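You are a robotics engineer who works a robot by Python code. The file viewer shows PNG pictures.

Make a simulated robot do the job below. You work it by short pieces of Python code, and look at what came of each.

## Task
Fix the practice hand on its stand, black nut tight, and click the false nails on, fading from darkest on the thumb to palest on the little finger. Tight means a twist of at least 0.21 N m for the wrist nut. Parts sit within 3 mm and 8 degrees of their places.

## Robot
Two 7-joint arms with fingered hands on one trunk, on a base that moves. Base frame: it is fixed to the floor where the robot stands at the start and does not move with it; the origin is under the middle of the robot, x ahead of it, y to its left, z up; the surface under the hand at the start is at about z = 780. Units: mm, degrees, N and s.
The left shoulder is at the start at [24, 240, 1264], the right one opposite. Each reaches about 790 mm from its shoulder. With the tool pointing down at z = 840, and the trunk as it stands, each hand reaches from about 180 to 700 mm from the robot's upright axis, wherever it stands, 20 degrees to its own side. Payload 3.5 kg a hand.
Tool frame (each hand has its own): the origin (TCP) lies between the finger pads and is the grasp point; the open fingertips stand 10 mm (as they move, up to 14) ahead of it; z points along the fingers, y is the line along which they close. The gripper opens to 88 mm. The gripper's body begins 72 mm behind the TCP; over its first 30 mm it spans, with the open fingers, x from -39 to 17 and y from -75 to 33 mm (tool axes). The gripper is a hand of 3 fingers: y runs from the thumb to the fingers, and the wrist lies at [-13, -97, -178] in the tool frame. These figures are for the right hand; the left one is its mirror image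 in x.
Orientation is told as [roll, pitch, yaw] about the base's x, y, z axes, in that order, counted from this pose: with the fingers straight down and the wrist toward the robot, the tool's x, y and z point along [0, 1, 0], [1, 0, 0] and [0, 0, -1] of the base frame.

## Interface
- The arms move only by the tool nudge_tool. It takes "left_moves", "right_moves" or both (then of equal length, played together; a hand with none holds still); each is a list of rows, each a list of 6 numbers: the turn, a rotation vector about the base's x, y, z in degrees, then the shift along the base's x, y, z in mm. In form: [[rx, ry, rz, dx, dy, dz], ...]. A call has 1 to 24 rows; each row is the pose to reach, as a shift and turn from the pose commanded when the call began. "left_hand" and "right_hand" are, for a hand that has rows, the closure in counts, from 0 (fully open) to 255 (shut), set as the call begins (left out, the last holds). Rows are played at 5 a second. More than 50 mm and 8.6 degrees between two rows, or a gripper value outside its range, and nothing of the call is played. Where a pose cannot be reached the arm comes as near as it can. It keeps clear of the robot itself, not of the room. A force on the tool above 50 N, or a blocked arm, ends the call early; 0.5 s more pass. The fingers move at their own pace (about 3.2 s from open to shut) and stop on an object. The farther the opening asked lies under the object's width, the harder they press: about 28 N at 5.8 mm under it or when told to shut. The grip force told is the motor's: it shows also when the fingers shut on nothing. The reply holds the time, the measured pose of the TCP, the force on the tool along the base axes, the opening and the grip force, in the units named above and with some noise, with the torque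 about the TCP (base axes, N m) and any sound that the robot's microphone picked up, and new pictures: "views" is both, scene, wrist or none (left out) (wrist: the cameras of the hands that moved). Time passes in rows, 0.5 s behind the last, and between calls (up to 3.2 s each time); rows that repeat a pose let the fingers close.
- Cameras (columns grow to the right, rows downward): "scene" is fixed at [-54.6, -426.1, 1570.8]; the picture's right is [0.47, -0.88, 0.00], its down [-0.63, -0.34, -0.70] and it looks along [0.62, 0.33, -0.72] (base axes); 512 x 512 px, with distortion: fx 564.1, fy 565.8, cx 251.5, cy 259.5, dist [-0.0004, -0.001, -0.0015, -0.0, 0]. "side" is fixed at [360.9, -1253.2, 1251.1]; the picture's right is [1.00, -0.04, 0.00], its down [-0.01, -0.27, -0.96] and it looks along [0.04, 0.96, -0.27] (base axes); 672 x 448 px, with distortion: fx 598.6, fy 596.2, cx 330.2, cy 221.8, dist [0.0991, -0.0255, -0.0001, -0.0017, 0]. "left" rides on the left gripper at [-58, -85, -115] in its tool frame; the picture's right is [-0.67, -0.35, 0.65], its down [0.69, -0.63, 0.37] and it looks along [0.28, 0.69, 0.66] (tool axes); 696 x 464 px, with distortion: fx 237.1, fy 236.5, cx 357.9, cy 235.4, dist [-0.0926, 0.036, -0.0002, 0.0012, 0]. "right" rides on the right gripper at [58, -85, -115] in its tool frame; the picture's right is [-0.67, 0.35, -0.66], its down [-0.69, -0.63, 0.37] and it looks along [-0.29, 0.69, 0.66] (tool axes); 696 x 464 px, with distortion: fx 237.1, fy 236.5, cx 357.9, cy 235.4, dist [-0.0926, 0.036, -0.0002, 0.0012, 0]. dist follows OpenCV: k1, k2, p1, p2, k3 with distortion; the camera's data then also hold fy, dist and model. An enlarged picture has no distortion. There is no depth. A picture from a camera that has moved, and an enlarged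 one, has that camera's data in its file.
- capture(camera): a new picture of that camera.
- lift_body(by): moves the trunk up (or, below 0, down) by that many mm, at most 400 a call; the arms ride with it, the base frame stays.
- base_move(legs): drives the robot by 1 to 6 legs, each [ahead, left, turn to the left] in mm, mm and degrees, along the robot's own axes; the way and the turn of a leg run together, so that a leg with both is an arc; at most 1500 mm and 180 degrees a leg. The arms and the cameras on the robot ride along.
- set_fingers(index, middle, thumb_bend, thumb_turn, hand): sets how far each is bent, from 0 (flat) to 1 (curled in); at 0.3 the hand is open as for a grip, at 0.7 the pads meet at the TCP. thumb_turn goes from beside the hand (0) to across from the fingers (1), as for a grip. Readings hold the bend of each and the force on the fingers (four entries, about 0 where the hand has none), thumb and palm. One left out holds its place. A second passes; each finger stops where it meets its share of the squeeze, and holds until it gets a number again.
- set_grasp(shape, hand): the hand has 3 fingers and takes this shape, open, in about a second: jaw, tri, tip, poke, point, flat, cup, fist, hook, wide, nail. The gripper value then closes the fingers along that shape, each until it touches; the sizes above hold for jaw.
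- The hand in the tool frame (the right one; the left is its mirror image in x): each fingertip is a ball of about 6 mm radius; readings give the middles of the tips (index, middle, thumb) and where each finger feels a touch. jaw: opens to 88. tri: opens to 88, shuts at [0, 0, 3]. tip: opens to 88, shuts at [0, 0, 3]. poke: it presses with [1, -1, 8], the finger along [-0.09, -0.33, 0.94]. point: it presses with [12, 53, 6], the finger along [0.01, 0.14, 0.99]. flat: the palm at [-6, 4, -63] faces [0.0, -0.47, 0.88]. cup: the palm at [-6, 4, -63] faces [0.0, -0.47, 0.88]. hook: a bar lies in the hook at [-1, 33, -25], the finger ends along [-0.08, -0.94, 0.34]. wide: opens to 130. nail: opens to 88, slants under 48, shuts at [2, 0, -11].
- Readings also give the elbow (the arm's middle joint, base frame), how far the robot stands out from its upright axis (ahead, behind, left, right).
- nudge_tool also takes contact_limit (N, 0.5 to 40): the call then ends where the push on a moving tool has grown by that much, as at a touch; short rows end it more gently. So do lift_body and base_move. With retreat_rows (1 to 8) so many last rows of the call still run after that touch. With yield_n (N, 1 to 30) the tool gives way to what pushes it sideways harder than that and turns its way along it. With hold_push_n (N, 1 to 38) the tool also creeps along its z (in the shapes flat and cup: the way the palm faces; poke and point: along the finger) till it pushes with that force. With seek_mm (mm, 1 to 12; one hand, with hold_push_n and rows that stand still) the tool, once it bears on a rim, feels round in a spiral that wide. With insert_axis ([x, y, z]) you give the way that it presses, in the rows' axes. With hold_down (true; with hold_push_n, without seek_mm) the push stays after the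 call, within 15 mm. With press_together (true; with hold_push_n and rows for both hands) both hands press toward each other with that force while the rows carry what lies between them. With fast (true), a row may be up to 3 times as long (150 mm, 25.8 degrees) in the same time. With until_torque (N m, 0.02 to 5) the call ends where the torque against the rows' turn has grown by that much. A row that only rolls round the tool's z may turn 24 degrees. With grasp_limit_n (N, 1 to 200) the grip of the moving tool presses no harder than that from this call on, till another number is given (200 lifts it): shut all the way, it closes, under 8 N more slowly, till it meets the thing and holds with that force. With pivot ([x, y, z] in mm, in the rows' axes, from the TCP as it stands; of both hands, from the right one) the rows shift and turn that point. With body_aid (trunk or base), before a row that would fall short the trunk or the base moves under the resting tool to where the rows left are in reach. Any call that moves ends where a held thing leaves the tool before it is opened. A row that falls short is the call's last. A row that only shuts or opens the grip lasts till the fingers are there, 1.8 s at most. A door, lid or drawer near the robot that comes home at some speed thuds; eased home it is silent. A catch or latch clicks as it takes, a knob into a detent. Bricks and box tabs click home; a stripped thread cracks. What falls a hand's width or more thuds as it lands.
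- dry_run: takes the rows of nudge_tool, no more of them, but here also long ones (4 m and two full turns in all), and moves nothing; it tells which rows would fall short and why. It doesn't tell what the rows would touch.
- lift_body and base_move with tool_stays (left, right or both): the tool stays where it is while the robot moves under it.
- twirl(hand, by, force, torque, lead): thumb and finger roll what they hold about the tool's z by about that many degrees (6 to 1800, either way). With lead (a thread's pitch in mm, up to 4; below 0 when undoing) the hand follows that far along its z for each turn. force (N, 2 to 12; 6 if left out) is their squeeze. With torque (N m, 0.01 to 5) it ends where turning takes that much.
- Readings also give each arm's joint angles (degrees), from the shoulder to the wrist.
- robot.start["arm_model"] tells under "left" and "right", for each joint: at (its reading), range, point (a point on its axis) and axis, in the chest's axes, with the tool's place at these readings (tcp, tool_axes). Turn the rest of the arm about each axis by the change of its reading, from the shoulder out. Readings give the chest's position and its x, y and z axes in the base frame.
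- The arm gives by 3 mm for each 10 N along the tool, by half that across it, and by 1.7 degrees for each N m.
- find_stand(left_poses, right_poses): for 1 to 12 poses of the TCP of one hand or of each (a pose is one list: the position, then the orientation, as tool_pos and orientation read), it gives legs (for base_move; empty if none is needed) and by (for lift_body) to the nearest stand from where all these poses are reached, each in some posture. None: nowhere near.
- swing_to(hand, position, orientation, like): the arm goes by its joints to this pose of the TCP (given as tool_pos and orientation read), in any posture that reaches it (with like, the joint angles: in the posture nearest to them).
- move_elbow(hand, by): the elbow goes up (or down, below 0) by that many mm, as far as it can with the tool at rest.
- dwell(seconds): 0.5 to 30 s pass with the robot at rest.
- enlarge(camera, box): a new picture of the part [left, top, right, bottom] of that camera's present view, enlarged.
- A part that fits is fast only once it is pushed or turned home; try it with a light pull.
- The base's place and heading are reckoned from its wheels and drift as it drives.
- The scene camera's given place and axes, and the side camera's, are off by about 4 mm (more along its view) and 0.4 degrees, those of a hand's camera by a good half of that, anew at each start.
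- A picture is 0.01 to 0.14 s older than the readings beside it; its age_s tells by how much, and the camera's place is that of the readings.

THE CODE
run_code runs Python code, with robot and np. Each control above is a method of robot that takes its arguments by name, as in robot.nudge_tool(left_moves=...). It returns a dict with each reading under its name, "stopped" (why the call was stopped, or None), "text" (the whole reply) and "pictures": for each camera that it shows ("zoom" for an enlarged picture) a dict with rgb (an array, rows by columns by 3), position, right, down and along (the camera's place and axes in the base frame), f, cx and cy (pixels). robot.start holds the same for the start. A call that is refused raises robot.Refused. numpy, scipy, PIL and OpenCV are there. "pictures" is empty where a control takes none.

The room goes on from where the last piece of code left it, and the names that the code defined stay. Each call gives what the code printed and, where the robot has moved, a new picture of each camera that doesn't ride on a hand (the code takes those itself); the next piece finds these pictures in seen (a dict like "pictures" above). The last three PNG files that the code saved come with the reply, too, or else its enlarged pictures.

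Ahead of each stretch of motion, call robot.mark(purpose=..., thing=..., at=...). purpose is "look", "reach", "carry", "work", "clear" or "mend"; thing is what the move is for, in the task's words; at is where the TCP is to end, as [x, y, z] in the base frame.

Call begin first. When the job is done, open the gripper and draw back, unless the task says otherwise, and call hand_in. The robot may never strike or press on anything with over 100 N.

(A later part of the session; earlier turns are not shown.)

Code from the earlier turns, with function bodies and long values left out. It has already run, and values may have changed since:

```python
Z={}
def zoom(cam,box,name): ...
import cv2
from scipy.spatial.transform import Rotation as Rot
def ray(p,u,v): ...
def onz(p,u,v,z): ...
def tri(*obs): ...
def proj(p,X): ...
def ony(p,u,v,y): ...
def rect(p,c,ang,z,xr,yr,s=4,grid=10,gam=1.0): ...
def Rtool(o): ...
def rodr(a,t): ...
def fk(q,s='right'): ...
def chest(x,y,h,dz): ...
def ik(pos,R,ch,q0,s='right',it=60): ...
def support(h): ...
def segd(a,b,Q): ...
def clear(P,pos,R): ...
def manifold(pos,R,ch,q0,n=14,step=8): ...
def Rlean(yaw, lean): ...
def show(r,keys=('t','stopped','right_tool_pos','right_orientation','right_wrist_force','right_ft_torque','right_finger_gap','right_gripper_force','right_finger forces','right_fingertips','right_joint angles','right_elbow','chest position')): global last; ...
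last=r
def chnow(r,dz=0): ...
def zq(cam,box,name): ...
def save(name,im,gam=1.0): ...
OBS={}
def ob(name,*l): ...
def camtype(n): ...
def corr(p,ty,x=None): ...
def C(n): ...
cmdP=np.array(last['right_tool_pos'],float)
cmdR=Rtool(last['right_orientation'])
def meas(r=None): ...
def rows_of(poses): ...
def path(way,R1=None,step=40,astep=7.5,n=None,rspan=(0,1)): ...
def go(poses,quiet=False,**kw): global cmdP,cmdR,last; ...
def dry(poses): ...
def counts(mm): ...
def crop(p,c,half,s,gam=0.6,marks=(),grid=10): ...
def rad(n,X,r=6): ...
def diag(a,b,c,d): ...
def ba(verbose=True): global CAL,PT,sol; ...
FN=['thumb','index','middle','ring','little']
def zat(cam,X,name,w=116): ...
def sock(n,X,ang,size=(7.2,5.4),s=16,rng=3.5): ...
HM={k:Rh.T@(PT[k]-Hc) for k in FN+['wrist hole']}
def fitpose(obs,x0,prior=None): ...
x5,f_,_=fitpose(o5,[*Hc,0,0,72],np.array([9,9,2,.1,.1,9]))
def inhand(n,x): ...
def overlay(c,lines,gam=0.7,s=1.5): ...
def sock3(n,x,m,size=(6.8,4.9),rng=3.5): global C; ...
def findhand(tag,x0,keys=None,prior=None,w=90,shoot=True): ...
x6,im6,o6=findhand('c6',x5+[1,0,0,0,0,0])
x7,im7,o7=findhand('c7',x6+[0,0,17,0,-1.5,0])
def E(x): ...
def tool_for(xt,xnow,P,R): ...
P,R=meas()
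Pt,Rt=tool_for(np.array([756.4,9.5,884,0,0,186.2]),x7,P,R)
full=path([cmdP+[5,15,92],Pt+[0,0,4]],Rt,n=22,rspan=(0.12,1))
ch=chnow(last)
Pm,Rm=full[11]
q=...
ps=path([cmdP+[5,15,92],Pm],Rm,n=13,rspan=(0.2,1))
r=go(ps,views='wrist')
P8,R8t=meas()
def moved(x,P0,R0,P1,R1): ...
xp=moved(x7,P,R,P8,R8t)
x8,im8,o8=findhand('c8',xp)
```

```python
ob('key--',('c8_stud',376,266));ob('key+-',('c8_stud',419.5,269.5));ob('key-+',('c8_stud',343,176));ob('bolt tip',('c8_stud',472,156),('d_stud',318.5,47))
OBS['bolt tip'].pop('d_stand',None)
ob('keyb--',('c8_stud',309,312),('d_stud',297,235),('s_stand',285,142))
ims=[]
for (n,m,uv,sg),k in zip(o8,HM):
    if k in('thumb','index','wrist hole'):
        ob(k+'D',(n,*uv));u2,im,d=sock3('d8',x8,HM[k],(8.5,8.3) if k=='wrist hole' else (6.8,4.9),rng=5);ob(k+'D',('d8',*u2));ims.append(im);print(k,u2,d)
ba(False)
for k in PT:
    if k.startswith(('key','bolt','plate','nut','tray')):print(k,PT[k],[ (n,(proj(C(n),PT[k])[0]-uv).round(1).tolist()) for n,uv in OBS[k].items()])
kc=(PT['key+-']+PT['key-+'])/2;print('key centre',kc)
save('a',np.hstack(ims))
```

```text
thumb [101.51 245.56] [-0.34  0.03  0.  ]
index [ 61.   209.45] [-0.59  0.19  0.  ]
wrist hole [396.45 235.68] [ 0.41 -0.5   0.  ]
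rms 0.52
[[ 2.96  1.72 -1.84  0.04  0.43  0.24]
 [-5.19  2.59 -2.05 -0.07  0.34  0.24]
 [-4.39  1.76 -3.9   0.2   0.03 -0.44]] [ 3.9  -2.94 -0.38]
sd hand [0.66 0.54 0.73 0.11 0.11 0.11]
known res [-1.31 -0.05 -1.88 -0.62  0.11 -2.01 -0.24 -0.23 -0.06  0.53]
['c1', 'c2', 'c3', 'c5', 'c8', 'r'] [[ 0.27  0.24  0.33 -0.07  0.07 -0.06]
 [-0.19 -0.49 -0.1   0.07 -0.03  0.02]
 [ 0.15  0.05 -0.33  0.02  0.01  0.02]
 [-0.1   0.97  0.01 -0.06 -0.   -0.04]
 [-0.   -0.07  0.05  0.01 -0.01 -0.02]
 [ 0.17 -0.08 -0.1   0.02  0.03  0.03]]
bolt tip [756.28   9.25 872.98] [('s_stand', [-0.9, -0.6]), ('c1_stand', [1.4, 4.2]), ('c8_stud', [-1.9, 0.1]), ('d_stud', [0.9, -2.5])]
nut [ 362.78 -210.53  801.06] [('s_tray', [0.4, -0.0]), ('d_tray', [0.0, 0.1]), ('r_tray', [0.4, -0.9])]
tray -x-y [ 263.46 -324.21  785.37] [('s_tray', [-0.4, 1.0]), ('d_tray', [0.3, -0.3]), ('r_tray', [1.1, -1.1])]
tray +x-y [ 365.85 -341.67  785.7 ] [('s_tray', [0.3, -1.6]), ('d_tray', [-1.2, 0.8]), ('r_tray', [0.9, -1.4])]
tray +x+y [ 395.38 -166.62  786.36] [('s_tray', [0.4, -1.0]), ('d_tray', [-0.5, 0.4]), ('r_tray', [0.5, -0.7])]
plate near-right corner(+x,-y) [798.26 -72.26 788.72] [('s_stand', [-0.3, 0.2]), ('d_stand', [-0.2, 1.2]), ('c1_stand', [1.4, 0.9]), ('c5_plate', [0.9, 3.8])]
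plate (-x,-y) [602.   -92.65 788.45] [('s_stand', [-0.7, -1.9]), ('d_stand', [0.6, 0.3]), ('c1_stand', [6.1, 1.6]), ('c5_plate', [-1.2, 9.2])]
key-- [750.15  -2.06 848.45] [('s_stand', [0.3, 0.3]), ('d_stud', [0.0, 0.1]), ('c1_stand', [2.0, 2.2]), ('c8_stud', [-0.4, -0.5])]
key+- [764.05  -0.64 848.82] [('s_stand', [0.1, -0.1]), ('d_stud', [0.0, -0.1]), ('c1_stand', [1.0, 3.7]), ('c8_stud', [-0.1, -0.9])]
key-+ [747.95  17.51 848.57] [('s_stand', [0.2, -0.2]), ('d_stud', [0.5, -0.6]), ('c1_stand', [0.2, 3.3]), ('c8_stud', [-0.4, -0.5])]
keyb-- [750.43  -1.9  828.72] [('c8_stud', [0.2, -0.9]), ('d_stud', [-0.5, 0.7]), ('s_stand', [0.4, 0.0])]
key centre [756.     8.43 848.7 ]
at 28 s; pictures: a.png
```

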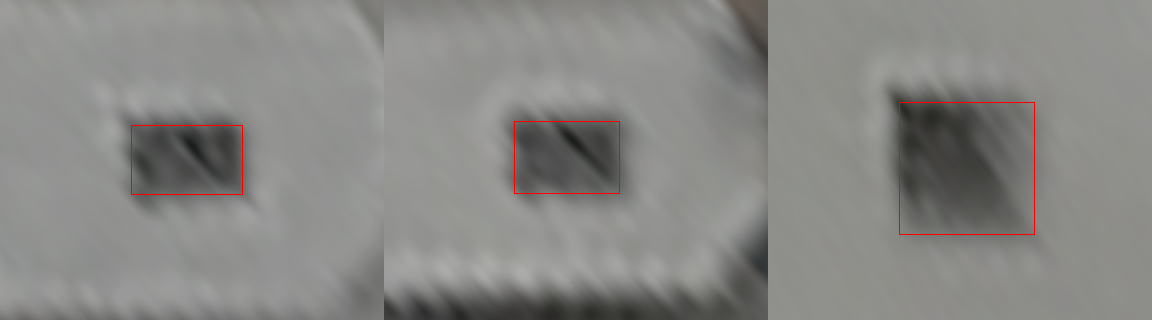

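```python
x8,_,_=fitpose(o8,x8);print(x8)
XS=np.array([756.5,8.5,828.7,0,0,186.1])
Pt,Rt=tool_for(XS+[0,0,52,0,0,0],x8,P8,R8t)
ps=path([Pt+[-8,-25,10],Pt],Rt,n=13,rspan=(0,0.93));dry(ps)
r=go(ps,views='wrist');Z['c9']=r['pictures']['right'];save('a',Z['c9'],0.7)
P9,R9=meas();print(cmdP)
xp=moved(x8,P8,R8t,P9,R9);print('pred',xp)
x9,im9,o9=findhand('c9',xp)
zat('right',[756,8,850],'c9_stud',100);zat('side',[756,8,865],'d9',112)
def box(x,lo,hi):
    R=E(x);c=lambda i,j,k:x[:3]+R@np.array([(lo,hi)[i][0],(lo,hi)[j][1],(lo,hi)[k][2]])
    return [[c(0,0,k),c(1,0,k),c(1,1,k),c(0,1,k),c(0,0,k)] for k in (0,1)]+[[c(i,j,0),c(i,j,1)] for i in (0,1) for j in (0,1)]
XK=np.array([756.0,8.43,828.7,0,0,186.1])
L=box(x9,[-25.5,-26,0],[27.5,26,30.7])+box(XK,[-7,-9.85,0],[7,9.85,19.9])
save('b',overlay(C('c9_stud'),L,0.6));save('c',overlay(C('d9'),L,0.7))
```

```text
[ 678.01 -203.52  891.05    1.73    1.17  128.21]
['every row is in reach']
t: 31.2
right_tool_pos: [668.5, -0.9, 904.8]
right_orientation: [-2.7, -1.5, 96.2]
right_wrist_force: [0.3, 0.2, -2.5]
right_ft_torque: [0.05, 0.06, -0.01]
right_finger_gap: 80.5
right_gripper_force: 27.8
right_bend: [0.31, 0.35, 0.37, 0.97]
right_finger forces: [22.3, 8.7, 0.0, 0.0, 32.0, 0.0]
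right_fingertips: [[5.1, 48.1, 3.2], [-9.2, 45.4, 3.4], [0.1, -48.3, 2.5]]
right_touch: [[6.4, 42.2, -4.4], [-9.7, 41.4, 4.2], [1.1, -42.1, -6.9]]
right_joint angles: [37.5, 39.6, -15.5, 59.9, 100.2, -82.2, -40.1]
right_elbow: [449.0, -266.9, 1095.0]
right joints allow a turn about the tool's z of: [180.0, -30.0]
robot x, y, heading: [27.3, -75.2, 36.7]
chest position: [18.1, -86.6, 1265.2]
stops so far: 1
[668.44  -1.12 902.67]
pred [756.52   8.66 882.63   0.23  -0.13 186.12]
c9 [756.3    6.91 881.94   0.01  -0.27 186.07] res 0.9 sd [0.09 0.25 0.49 0.21 0.18 0.08]
at 31 s; pictures: scene, side, a.png, b.png, c.png
```

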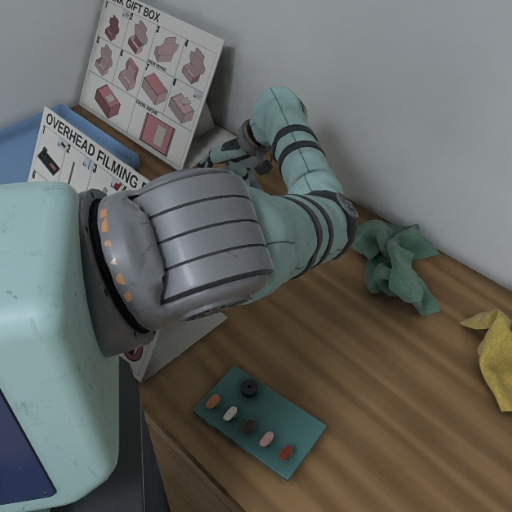

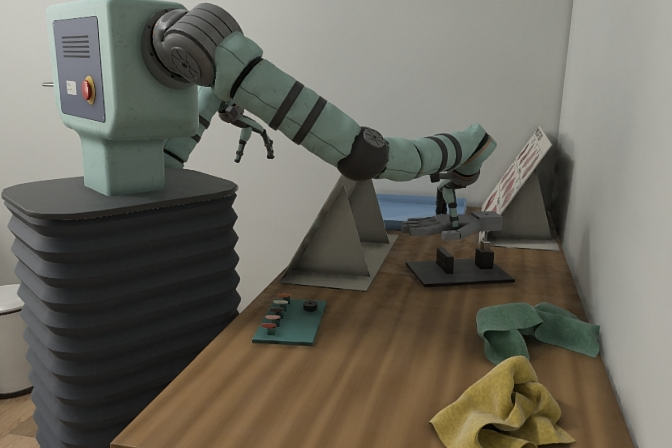

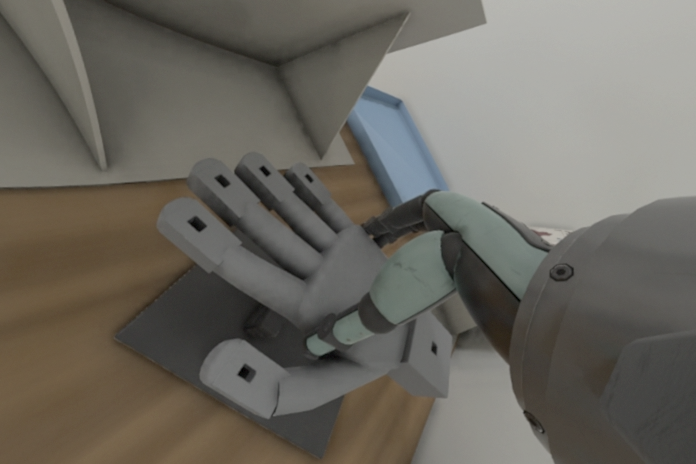

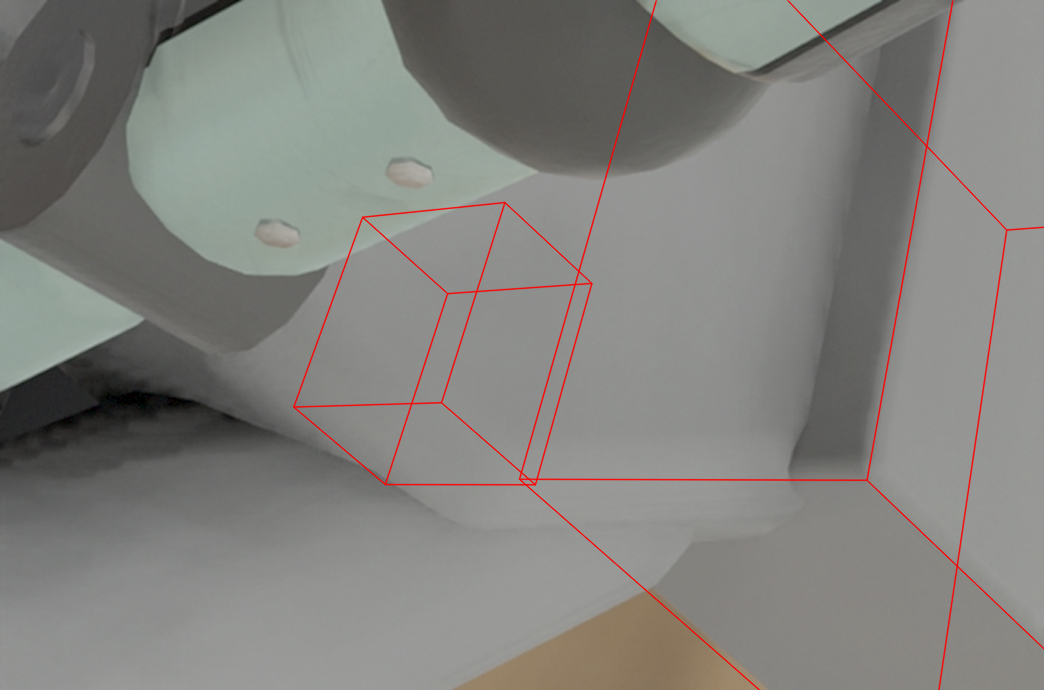

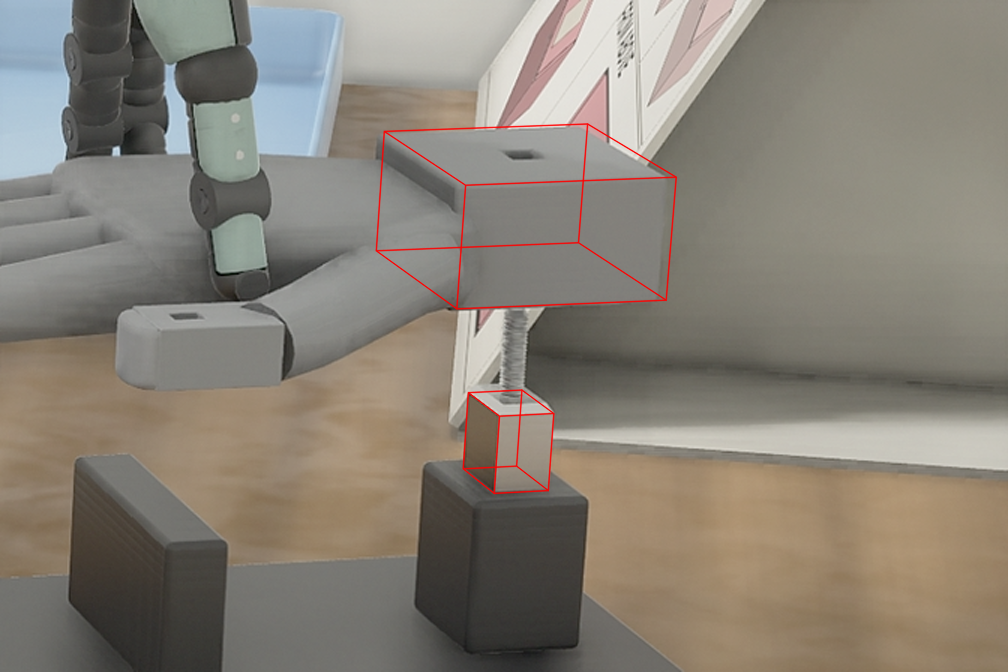

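```python
RK=E(XK)
for k in PT:
    if k.startswith('plate'): print(k,RK.T@(PT[k]-XK[:3]))
zat('right',[612,-82,788],'c9_p1',120);zat('right',[785,-65,788],'c9_p2',120);zat('right',[668,-30,820],'c9_bar',100)
def rr(n,m,z,half=16,s=10):
    X=XK[:3]+RK@np.array([m[0],m[1],0]);return rect(C(n),X,186.1,z,(-half,half),(-half,half),s=s,grid=2,gam=0.6)
a=[rr(n,(160,80),788.7) for n in ('s_stand','c1_stand','c5_plate','c9_p1')]
b=[rr(n,(-30,80),788.7) for n in ('s_stand','c1_stand','c5_plate','c9_p2')]
c=[rr(n,(92,30),828.7) for n in ('s_stand','c1_stand','d9','c9_bar')]
save('a',np.vstack([np.hstack(a),np.hstack(b),np.hstack(c)]))
for k in ('thumb','wrist hole'):
    u2,im,d=sock3('d9',x9,HM[k],(8.1,8.1) if k=='wrist hole' else (6.8,4.9),rng=5);print(k,d,u2-proj(inhand('d9',x9),HM[k])[0],Z['d9']['f'])
```

```text
plate near-right corner(+x,-y) [-33.45  84.72 -39.98]
plate (-x,-y) [163.87  84.14 -40.25]
thumb [ 1.   -0.75  0.  ] [-3.55 -0.5 ] 3617.8
wrist hole [2.94 1.53 0.  ] [-5.98  1.34] 3617.8
at 31 s; pictures: a.png
```

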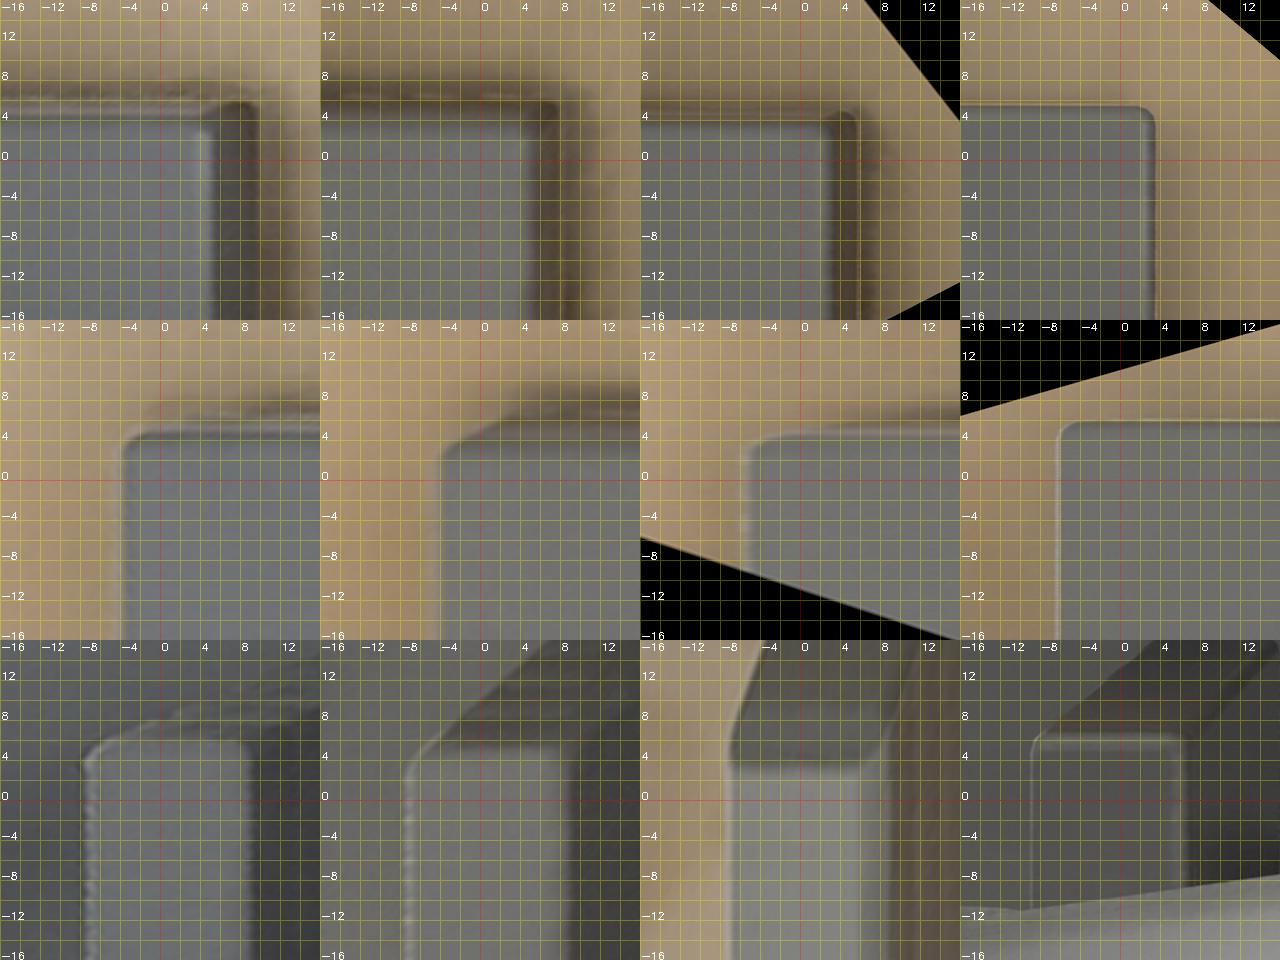

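```python
d=np.array([2.1,1.3,0])
r=go(path([cmdP+d+[0,0,-12],cmdP+d+[0,0,-39]],n=7),contact_limit=4,views='wrist');Z['c10']=r['pictures']['right']
P10,R10=meas();print(cmdP)
xp=moved(x9,P9,R9,P10,R10);print('pred',xp)
x10,im10,o10=findhand('c10',xp)
zat('side',[735,8,855],'d10',112)
L=box(x10,[-25.5,-26,0],[27.5,26,30.7])+box(XK,[-7,-9.85,0],[7,9.85,19.9])
save('a',Z['c10_wrist hole'],0.6);save('c',overlay(C('d10'),L,0.7))
```

```text
t: 33.2
right_tool_pos: [671.2, 0.5, 866.4]
right_orientation: [-2.7, -1.6, 96.1]
right_wrist_force: [-0.4, -0.5, -1.0]
right_ft_torque: [0.0, 0.0, -0.01]
right_finger_gap: 80.6
right_gripper_force: 27.9
right_bend: [0.31, 0.34, 0.3, 0.98]
right_finger forces: [20.2, 9.6, 0.0, 0.0, 31.7, 0.0]
right_fingertips: [[5.8, 47.8, 2.8], [-10.4, 45.2, 3.8], [-0.8, -46.7, 1.5]]
right_touch: [[6.3, 41.6, -3.3], [-10.2, 41.9, 3.9], [0.0, -42.2, -5.8]]
right_joint angles: [38.4, 35.9, -15.2, 51.2, 98.2, -78.3, -48.3]
right_elbow: [440.4, -249.0, 1088.6]
right joints allow a turn about the tool's z of: [170.0, -20.0]
robot x, y, heading: [27.3, -75.2, 36.7]
chest position: [17.8, -86.4, 1265.2]
stops so far: 1
[670.54   0.18 863.67]
pred [759.01   8.2  843.54  -0.09  -0.27 185.97]
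c10 [761.09  12.69 845.77   0.22   3.4  187.13] res 2.5 sd [0.08 0.25 0.51 0.22 0.19 0.08]
at 33 s; pictures: scene, side, a.png, c.png
```

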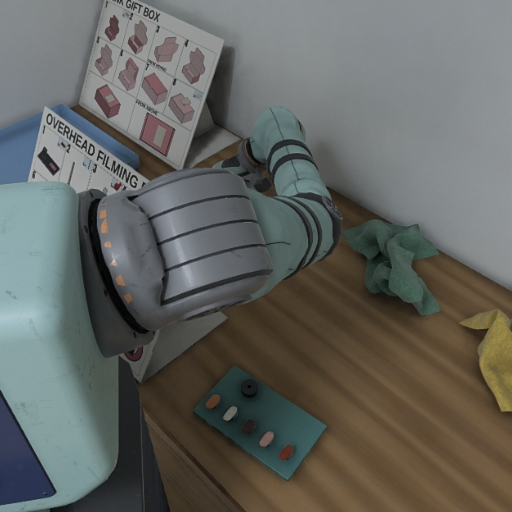

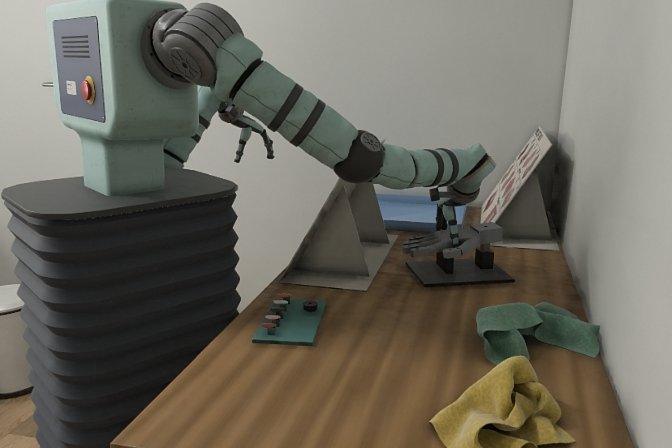

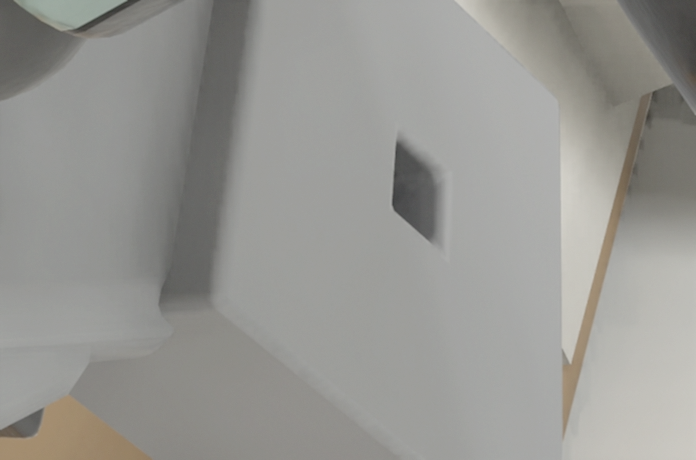

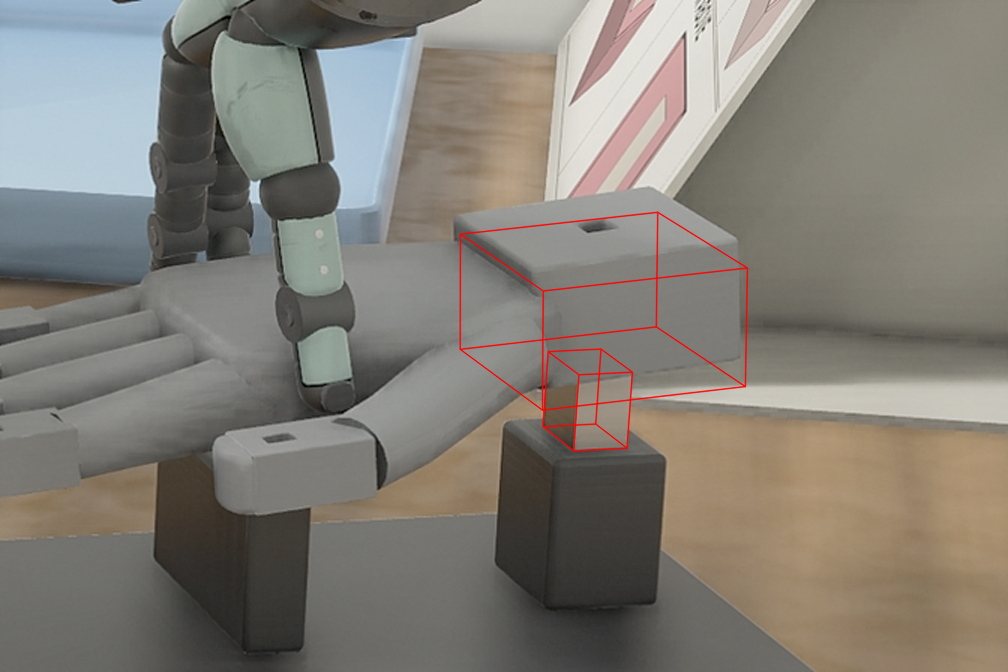

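```python
x10,im10,o10=findhand('c10',xp+[1,0,8,0,5.2,0],shoot=False)
od=[];ims=[]
for k in ('thumb','wrist hole'):
    u2,im,d=sock3('d10',x10,HM[k],(8.1,8.1) if k=='wrist hole' else (6.8,4.9),rng=5);print(k,d,u2,u2-proj(inhand('d10',x10),HM[k])[0]);ims.append(im)
zat('right',[612,-82,788],'c10_p1',120);zat('right',[785,-65,788],'c10_p2',120);zat('right',[668,-30,820],'c10_bar',100);zat('right',[600,70,788],'c10_p3',120)
save('a',np.hstack([rr('c10_p1',(160,80),788.7),rr('c10_p2',(-30,80),788.7),rr('c10_bar',(92,30),828.7),rr('c10_p3',(160,-60),788.7)]))
save('b',im10)
L=box(x10,[-25.5,-26,0],[27.5,26,30.7])+box(XK,[-7,-9.85,0],[7,9.85,19.9])+[[XK[:3]+[0,0,22],XK[:3]+[0,0,44.3]],[x10[:3]+E(x10)@[.5,0,0],x10[:3]+E(x10)@[.5,0,31]]]
save('c',overlay(C('d10'),L,0.7))
```

```text
c10 [761.3   11.68 852.37   0.27   5.7  186.74] res 0.8 sd [0.08 0.25 0.5  0.23 0.19 0.08]
thumb [ 0.5 -2.   0. ] [185.51 291.7 ] [-3.36 -1.52]
wrist hole [ 1.72 -0.78  0.  ] [397.32 149.96] [-5.21  0.1 ]
at 33 s; pictures: a.png, b.png, c.png
```

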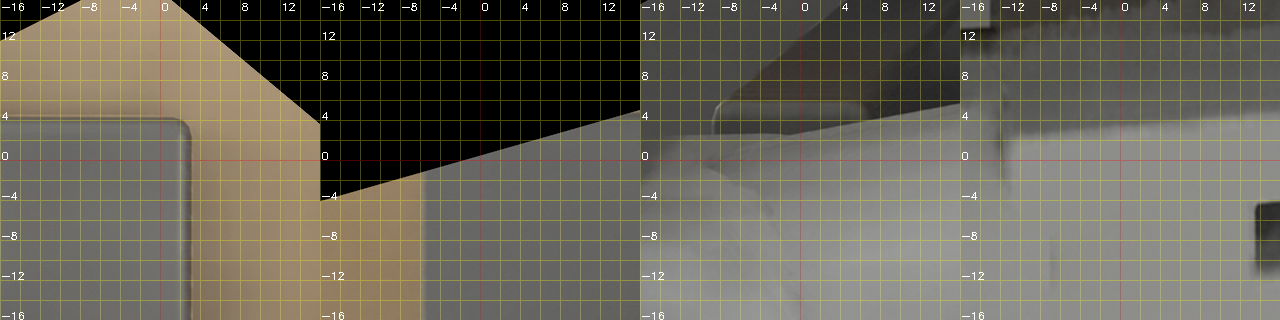

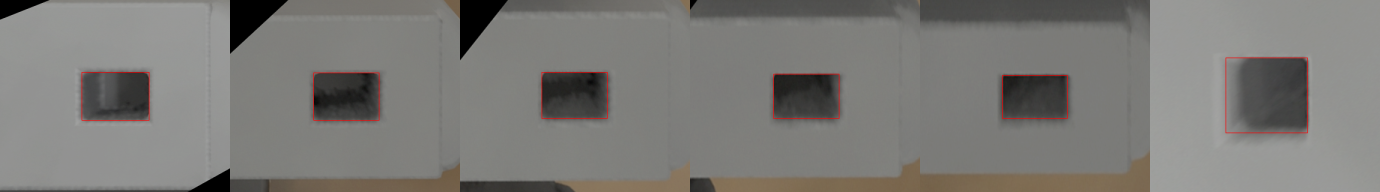

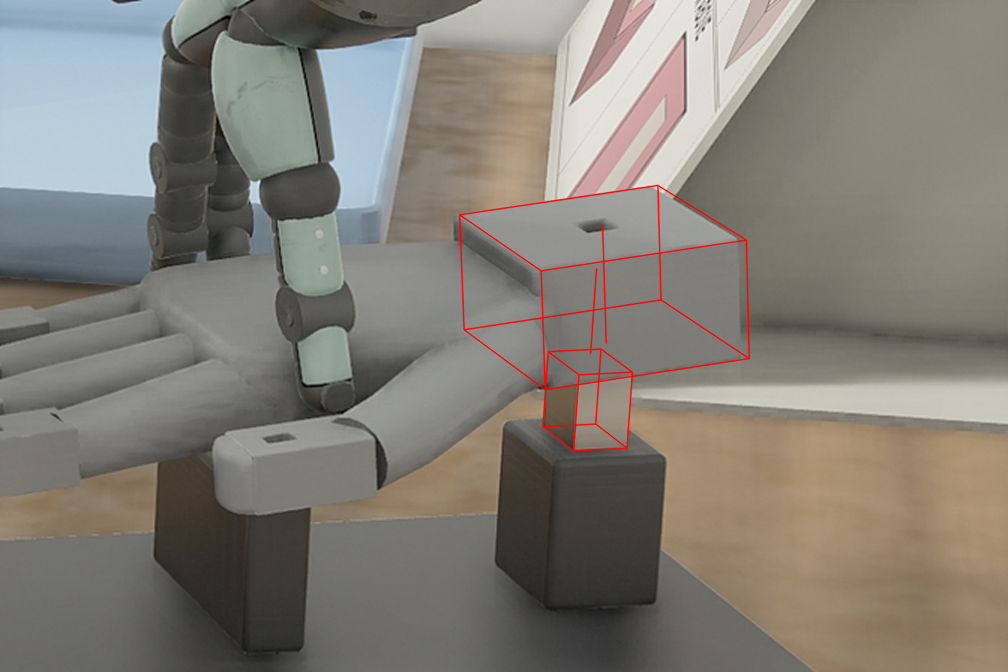

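```python
def look_hand(tag,xprev,Pprev,Rprev,dx=np.zeros(6)):
    P,R=meas();xp=moved(xprev,Pprev,Rprev,P,R)+dx
    x,im,o=findhand(tag,xp);x,im,o=findhand(tag,x,shoot=False)
    zat('right',[612,-82,788],tag+'_p1',120);zat('right',[668,-30,820],tag+'_bar',100);dn='d'+tag[1:];zat('side',[735,8,855],dn,112)
    save('a',np.hstack([rr(tag+'_p1',(160,80),788.7),rr(tag+'_bar',(92,30),828.7)]))
    L=box(x,[-25.5,-26,0],[27.5,26,30.7])+box(XK,[-7,-9.85,0],[7,9.85,19.9])+[[XK[:3]+[0,0,22],XK[:3]+[0,0,44.3]]]
    save('b',Z[tag+'_wrist hole'],0.6);save('c',overlay(C(dn),L,0.7));return x,P,R
BR=('t','stopped','right_tool_pos','right_orientation','right_wrist_force','right_mean force','right_ft_torque','right_finger_gap','right_finger forces','right_fingertips','right_touch')
def brief(r):
    for l in r['text'].split('\n'):
        if not l.startswith(('left_','trunk travel','stands out','chest','right_shape','robot x','stops so','right joints allow','right_joint','right_elbow','right_gripper')): print(l)
    print('cmd',cmdP)
r=go(path([cmdP+[-2,-2.2,5.5]],n=3),quiet=True);brief(r)
x11,P11,R11=look_hand('c11',x10,P10,R10,np.array([-1,0,-4,0,-2.5,0]))
```

```text
t: 33.9
right_tool_pos: [669.4, -1.6, 870.4]
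right_orientation: [-2.7, -1.4, 96.0]
right_wrist_force: [0.7, 0.2, -2.0]
right_ft_torque: [0.03, 0.05, 0.01]
right_finger_gap: 80.5
right_bend: [0.31, 0.34, 0.3, 0.98]
right_finger forces: [21.5, 9.3, 0.0, 0.1, 31.6, 0.0]
right_fingertips: [[5.4, 47.7, 3.8], [-9.6, 44.7, 3.5], [-0.8, -46.7, 1.5]]
right_touch: [[5.8, 42.1, -2.8], [-9.1, 42.1, 3.9], [0.1, -41.9, -5.4]]
cmd [668.54  -2.02 869.17]
c11 [757.51   8.46 851.36   0.41   1.2  186.73] res 0.6 sd [0.09 0.25 0.49 0.21 0.19 0.08]
c11 [757.51   8.45 851.37   0.41   1.19 186.73] res 0.6 sd [0.09 0.25 0.49 0.21 0.19 0.08]
at 34 s; pictures: scene, side, a.png, b.png, c.png
```

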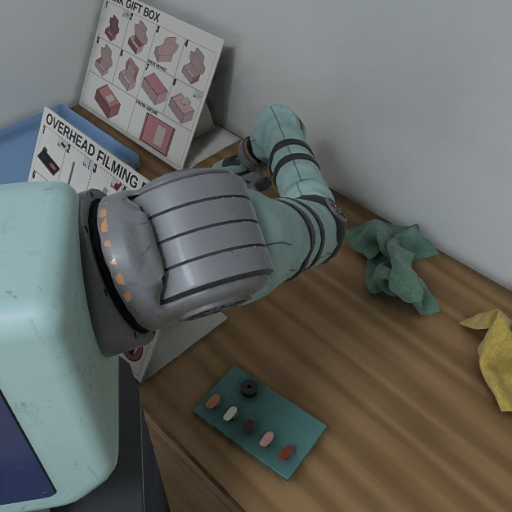

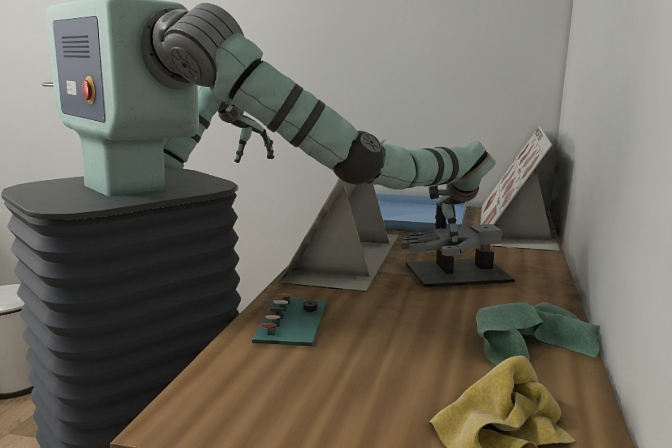

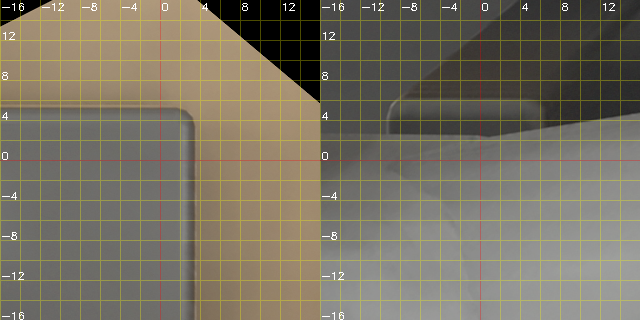

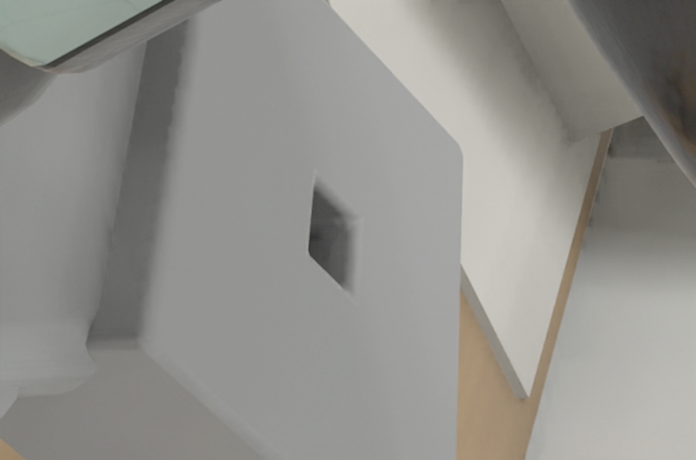

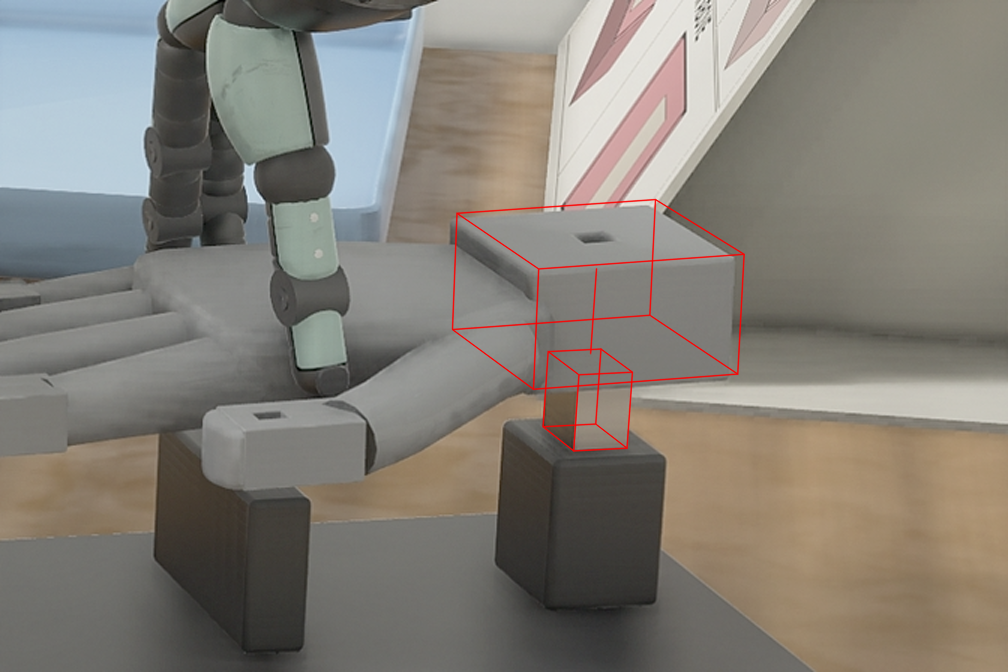

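```python
r=go(path([cmdP+[0.7,0,-11]],n=4),contact_limit=4,quiet=True);brief(r)
x12,P12,R12=look_hand('c12',x11,P11,R11,np.array([0,0,1,0,0.5,0]))
```

```text
t: 35.2
right_tool_pos: [669.5, -1.9, 859.4]
right_orientation: [-2.6, -1.5, 96.1]
right_wrist_force: [1.5, -0.6, -1.8]
right_ft_torque: [-0.03, 0.03, -0.01]
right_finger_gap: 80.4
right_bend: [0.31, 0.34, 0.37, 0.97]
right_finger forces: [21.8, 8.6, 0.1, 0.0, 31.2, 0.0]
right_fingertips: [[5.4, 47.7, 3.8], [-9.6, 44.7, 3.5], [0.6, -47.2, 2.1]]
right_touch: [[5.4, 42.0, -2.8], [-8.8, 42.0, 4.1], [1.6, -41.6, -5.8]]
cmd [669.24  -2.02 858.17]
c12 [758.2    7.21 840.95   0.3    1.39 186.  ] res 0.6 sd [0.08 0.25 0.49 0.21 0.19 0.08]
c12 [758.2    7.21 840.94   0.29   1.39 185.99] res 0.6 sd [0.08 0.25 0.49 0.21 0.19 0.08]
at 35 s; pictures: scene, side, a.png, b.png, c.png
```

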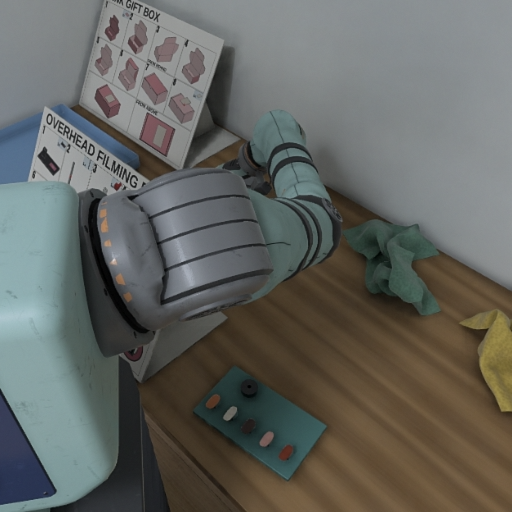

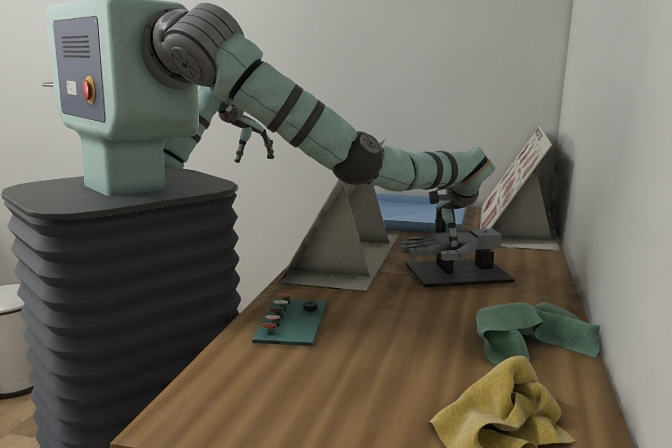

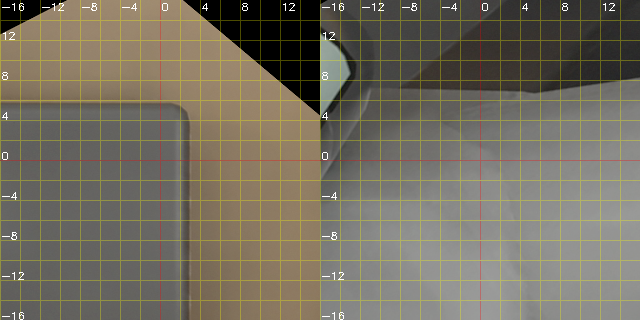

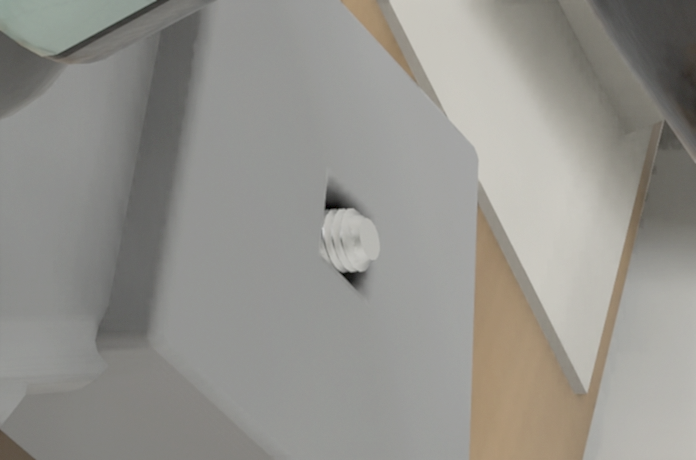

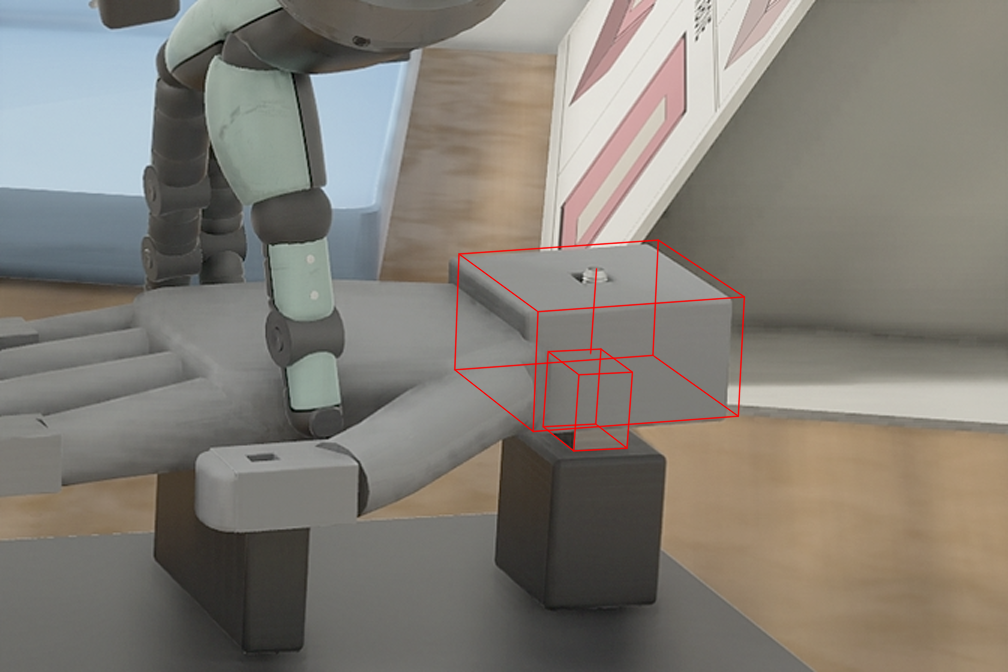

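```python
r=go(path([cmdP+[0.9,0.3,-13]],n=5),contact_limit=6,quiet=True);brief(r)
robot.mark(purpose='clear',thing='practice hand',at=[660,-20,910])
r=go([(cmdP,cmdR)]*2,right_hand=0,quiet=True);brief(r)
x13,P13,R13=look_hand('c13',x12,P12,R12,np.array([0,0,-1,0,-1.2,0]))
```

```text
t: 36.9
right_tool_pos: [670.8, -1.1, 852.5]
right_orientation: [-2.6, -1.7, 96.1]
right_wrist_force: [-1.2, 0.6, 0.4]
right_ft_torque: [0.12, 0.05, -0.03]
right_finger_gap: 80.5
right_bend: [0.31, 0.34, 0.3, 0.97]
right_finger forces: [23.4, 9.3, 0.0, 0.0, 31.7, 0.0]
right_fingertips: [[5.4, 47.7, 3.8], [-9.6, 44.7, 3.5], [-0.1, -47.1, 1.5]]
right_touch: [[5.2, 41.2, -4.3], [-8.8, 41.0, 4.7], [0.9, -42.5, -6.1]]
stopped in row 5 (right hand): the force on the tool changed by as much as was asked; the commanded pose now lies on the row's line, as far along as the tool got
cmd [670.8  -1.1 852.5]
t: 37.9
right_tool_pos: [671.1, -1.4, 852.1]
right_orientation: [-2.7, -1.5, 96.0]
right_wrist_force: [0.0, 0.5, -0.6]
right_mean force: [-0.52, 0.22, 0.23]
right_ft_torque: [0.01, 0.01, 0.0]
right_finger_gap: 86.4
right_bend: [0.3, 0.32, 0.3, 0.97]
right_finger forces: [0.4, 0.0, 0.0, 0.0, 0.5, 0.1]
right_fingertips: [[5.0, 50.5, 2.0], [-9.1, 48.1, 4.0], [0.5, -50.9, 0.9]]
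right_touch: [[6.5, 41.9, -4.1], -, [0.7, -41.5, -5.7]]
cmd [670.8  -1.1 852.5]
c13 [757.73   8.47 830.74  -0.05   0.4  185.96] res 0.8 sd [0.09 0.25 0.49 0.21 0.19 0.08]
c13 [757.7    8.54 830.48  -0.04   0.31 185.99] res 0.8 sd [0.09 0.25 0.49 0.21 0.19 0.08]
at 38 s; pictures: scene, side, a.png, b.png, c.png
```

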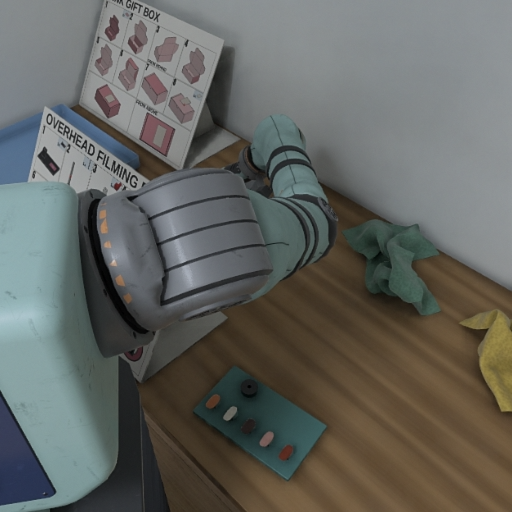

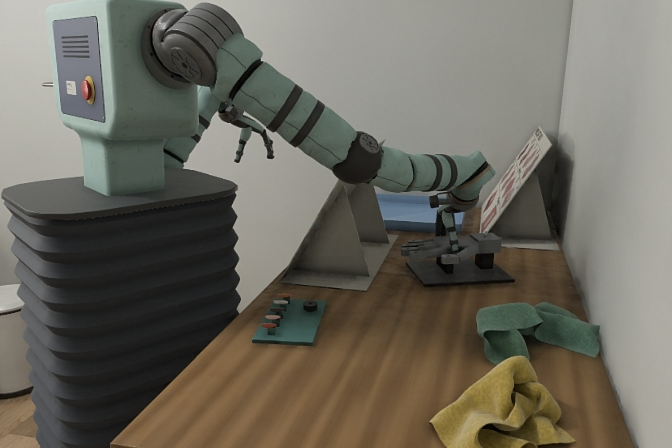

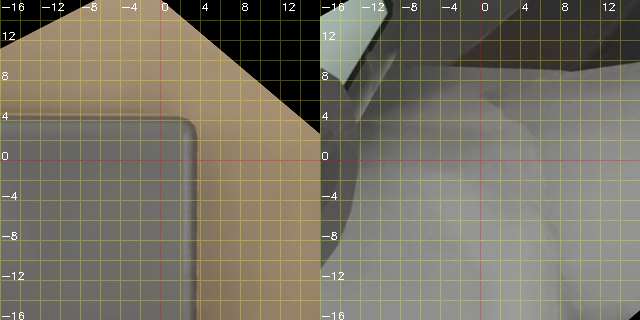

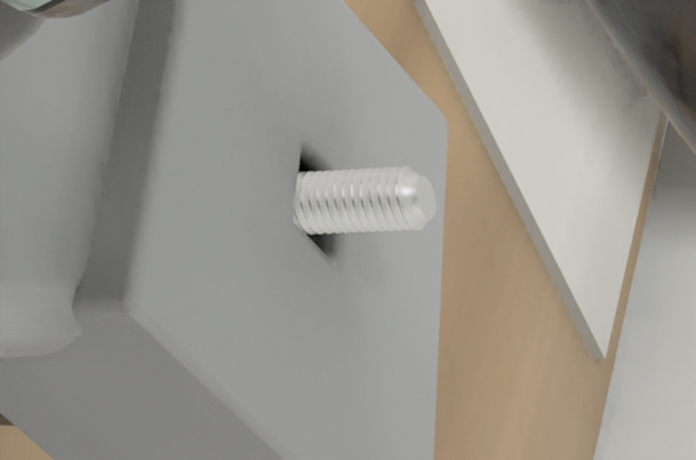

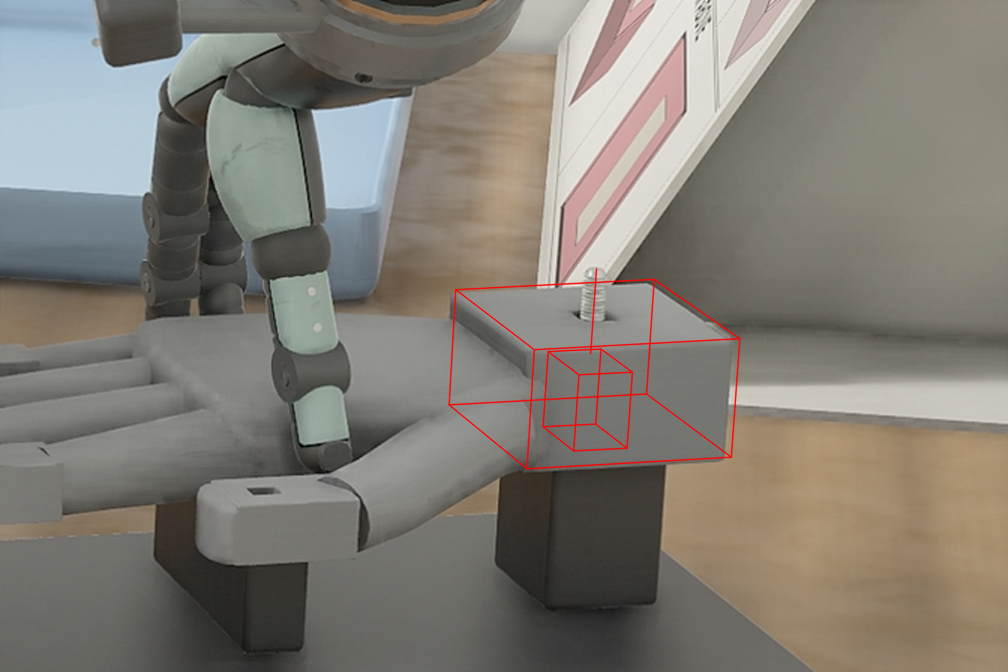

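```python
def sim(ps,q=None,every=1):
    q=np.array(last['right_joint angles'] if q is None else q);ch=chnow(last);out=[]
    for i,(Pq,Rq) in enumerate(ps):
        q,e,J=ik(Pq,Rq,ch,q);out.append((Pq.round(),round(e,1),q.round(),J[3].round(),clear(J,Pq,Rq)))
    if every:
        for o in out[::-1][::every][::-1]: print(*o)
    print('min clearance',min((o[4] for o in out),key=lambda a:a[1]),'max err',max(o[1] for o in out));return q
NUT=PT['nut'].copy();Rn=Rtool([0,0,40])
ps=path([cmdP+[0,0,52],[560,-240,900],[NUT[0],NUT[1],838]],Rn,n=20,rspan=(0.1,0.95));sim(ps);dry(ps)
```

```text
[671.  -1. 859.] 0.0 [ 39.  35. -15.  49.  98. -78. -51.] [ 443. -245. 1088.] ('fore', 103)
[671.  -1. 872.] 0.0 [ 38.  36. -15.  52.  99. -79. -48.] [ 444. -251. 1090.] ('fore', 108)
[669.  -5. 892.] 0.0 [ 37.  39. -15.  57. 100. -81. -43.] [ 445. -264. 1093.] ('fore', 119)
[659. -27. 904.] 0.0 [ 32.  42. -14.  67. 100. -81. -36.] [ 437. -297. 1088.] ('fore2', 139)
[647. -53. 904.] 0.0 [ 25.  46. -12.  75.  99. -78. -31.] [ 424. -330. 1083.] ('cam', 135)
[635. -79. 903.] 0.0 [ 19.  48. -10.  82.  97. -76. -27.] [ 409. -360. 1081.] ('cam', 128)
[ 623. -104.  903.] 0.0 [ 13.  51.  -8.  88.  96. -73. -23.] [ 393. -388. 1082.] ('cam', 127)
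[ 611. -130.  902.] 0.0 [  7.  53.  -5.  93.  94. -70. -20.] [ 375. -414. 1084.] ('cam', 130)
[ 597. -155.  901.] 0.0 [  0.  54.  -2.  98.  92. -68. -17.] [ 355. -437. 1088.] ('cam', 135)
[ 579. -177.  898.] 0.0 [ -7.  55.   1. 103.  90. -65. -13.] [ 333. -458. 1092.] ('fing', 136)
[ 559. -197.  895.] 0.0 [-14.  55.   4. 108.  86. -62. -10.] [ 307. -476. 1095.] ('fing', 131)
[ 535. -212.  889.] 0.0 [-20.  53.   7. 113.  81. -60.  -6.] [ 280. -490. 1096.] ('fing', 126)
[ 509. -220.  882.] 0.0 [-26.  50.   8. 118.  75. -59.  -0.] [ 250. -498. 1093.] ('fing', 119)
[ 482. -224.  875.] 0.0 [-30.  46.   8. 122.  67. -58.   5.] [ 219. -500. 1087.] ('fing', 111)
[ 454. -224.  867.] 0.0 [-34.  41.   7. 126.  60. -59.   9.] [ 186. -495. 1078.] ('fing', 105)
[ 427. -220.  858.] 0.0 [-37.  34.   6. 130.  52. -60.  13.] [ 151. -485. 1068.] ('fing', 100)
[ 401. -216.  850.] 0.0 [-40.  28.   4. 132.  44. -60.  15.] [ 116. -470. 1061.] ('fing', 101)
[ 382. -213.  844.] 0.0 [-43.  24.   2. 134.  39. -59.  16.] [  90. -459. 1060.] ('fing', 104)
[ 369. -211.  840.] 0.0 [-44.  22.   1. 134.  37. -58.  15.] [  77. -455. 1062.] ('fing', 106)
[ 363. -211.  838.] 0.1 [-45.  21.  -0. 134.  36. -57.  14.] [  71. -454. 1064.] ('fing', 107)
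min clearance ('fing', 100) max err 0.1
['every row is in reach']
at 38 s; pictures: scene, side
```

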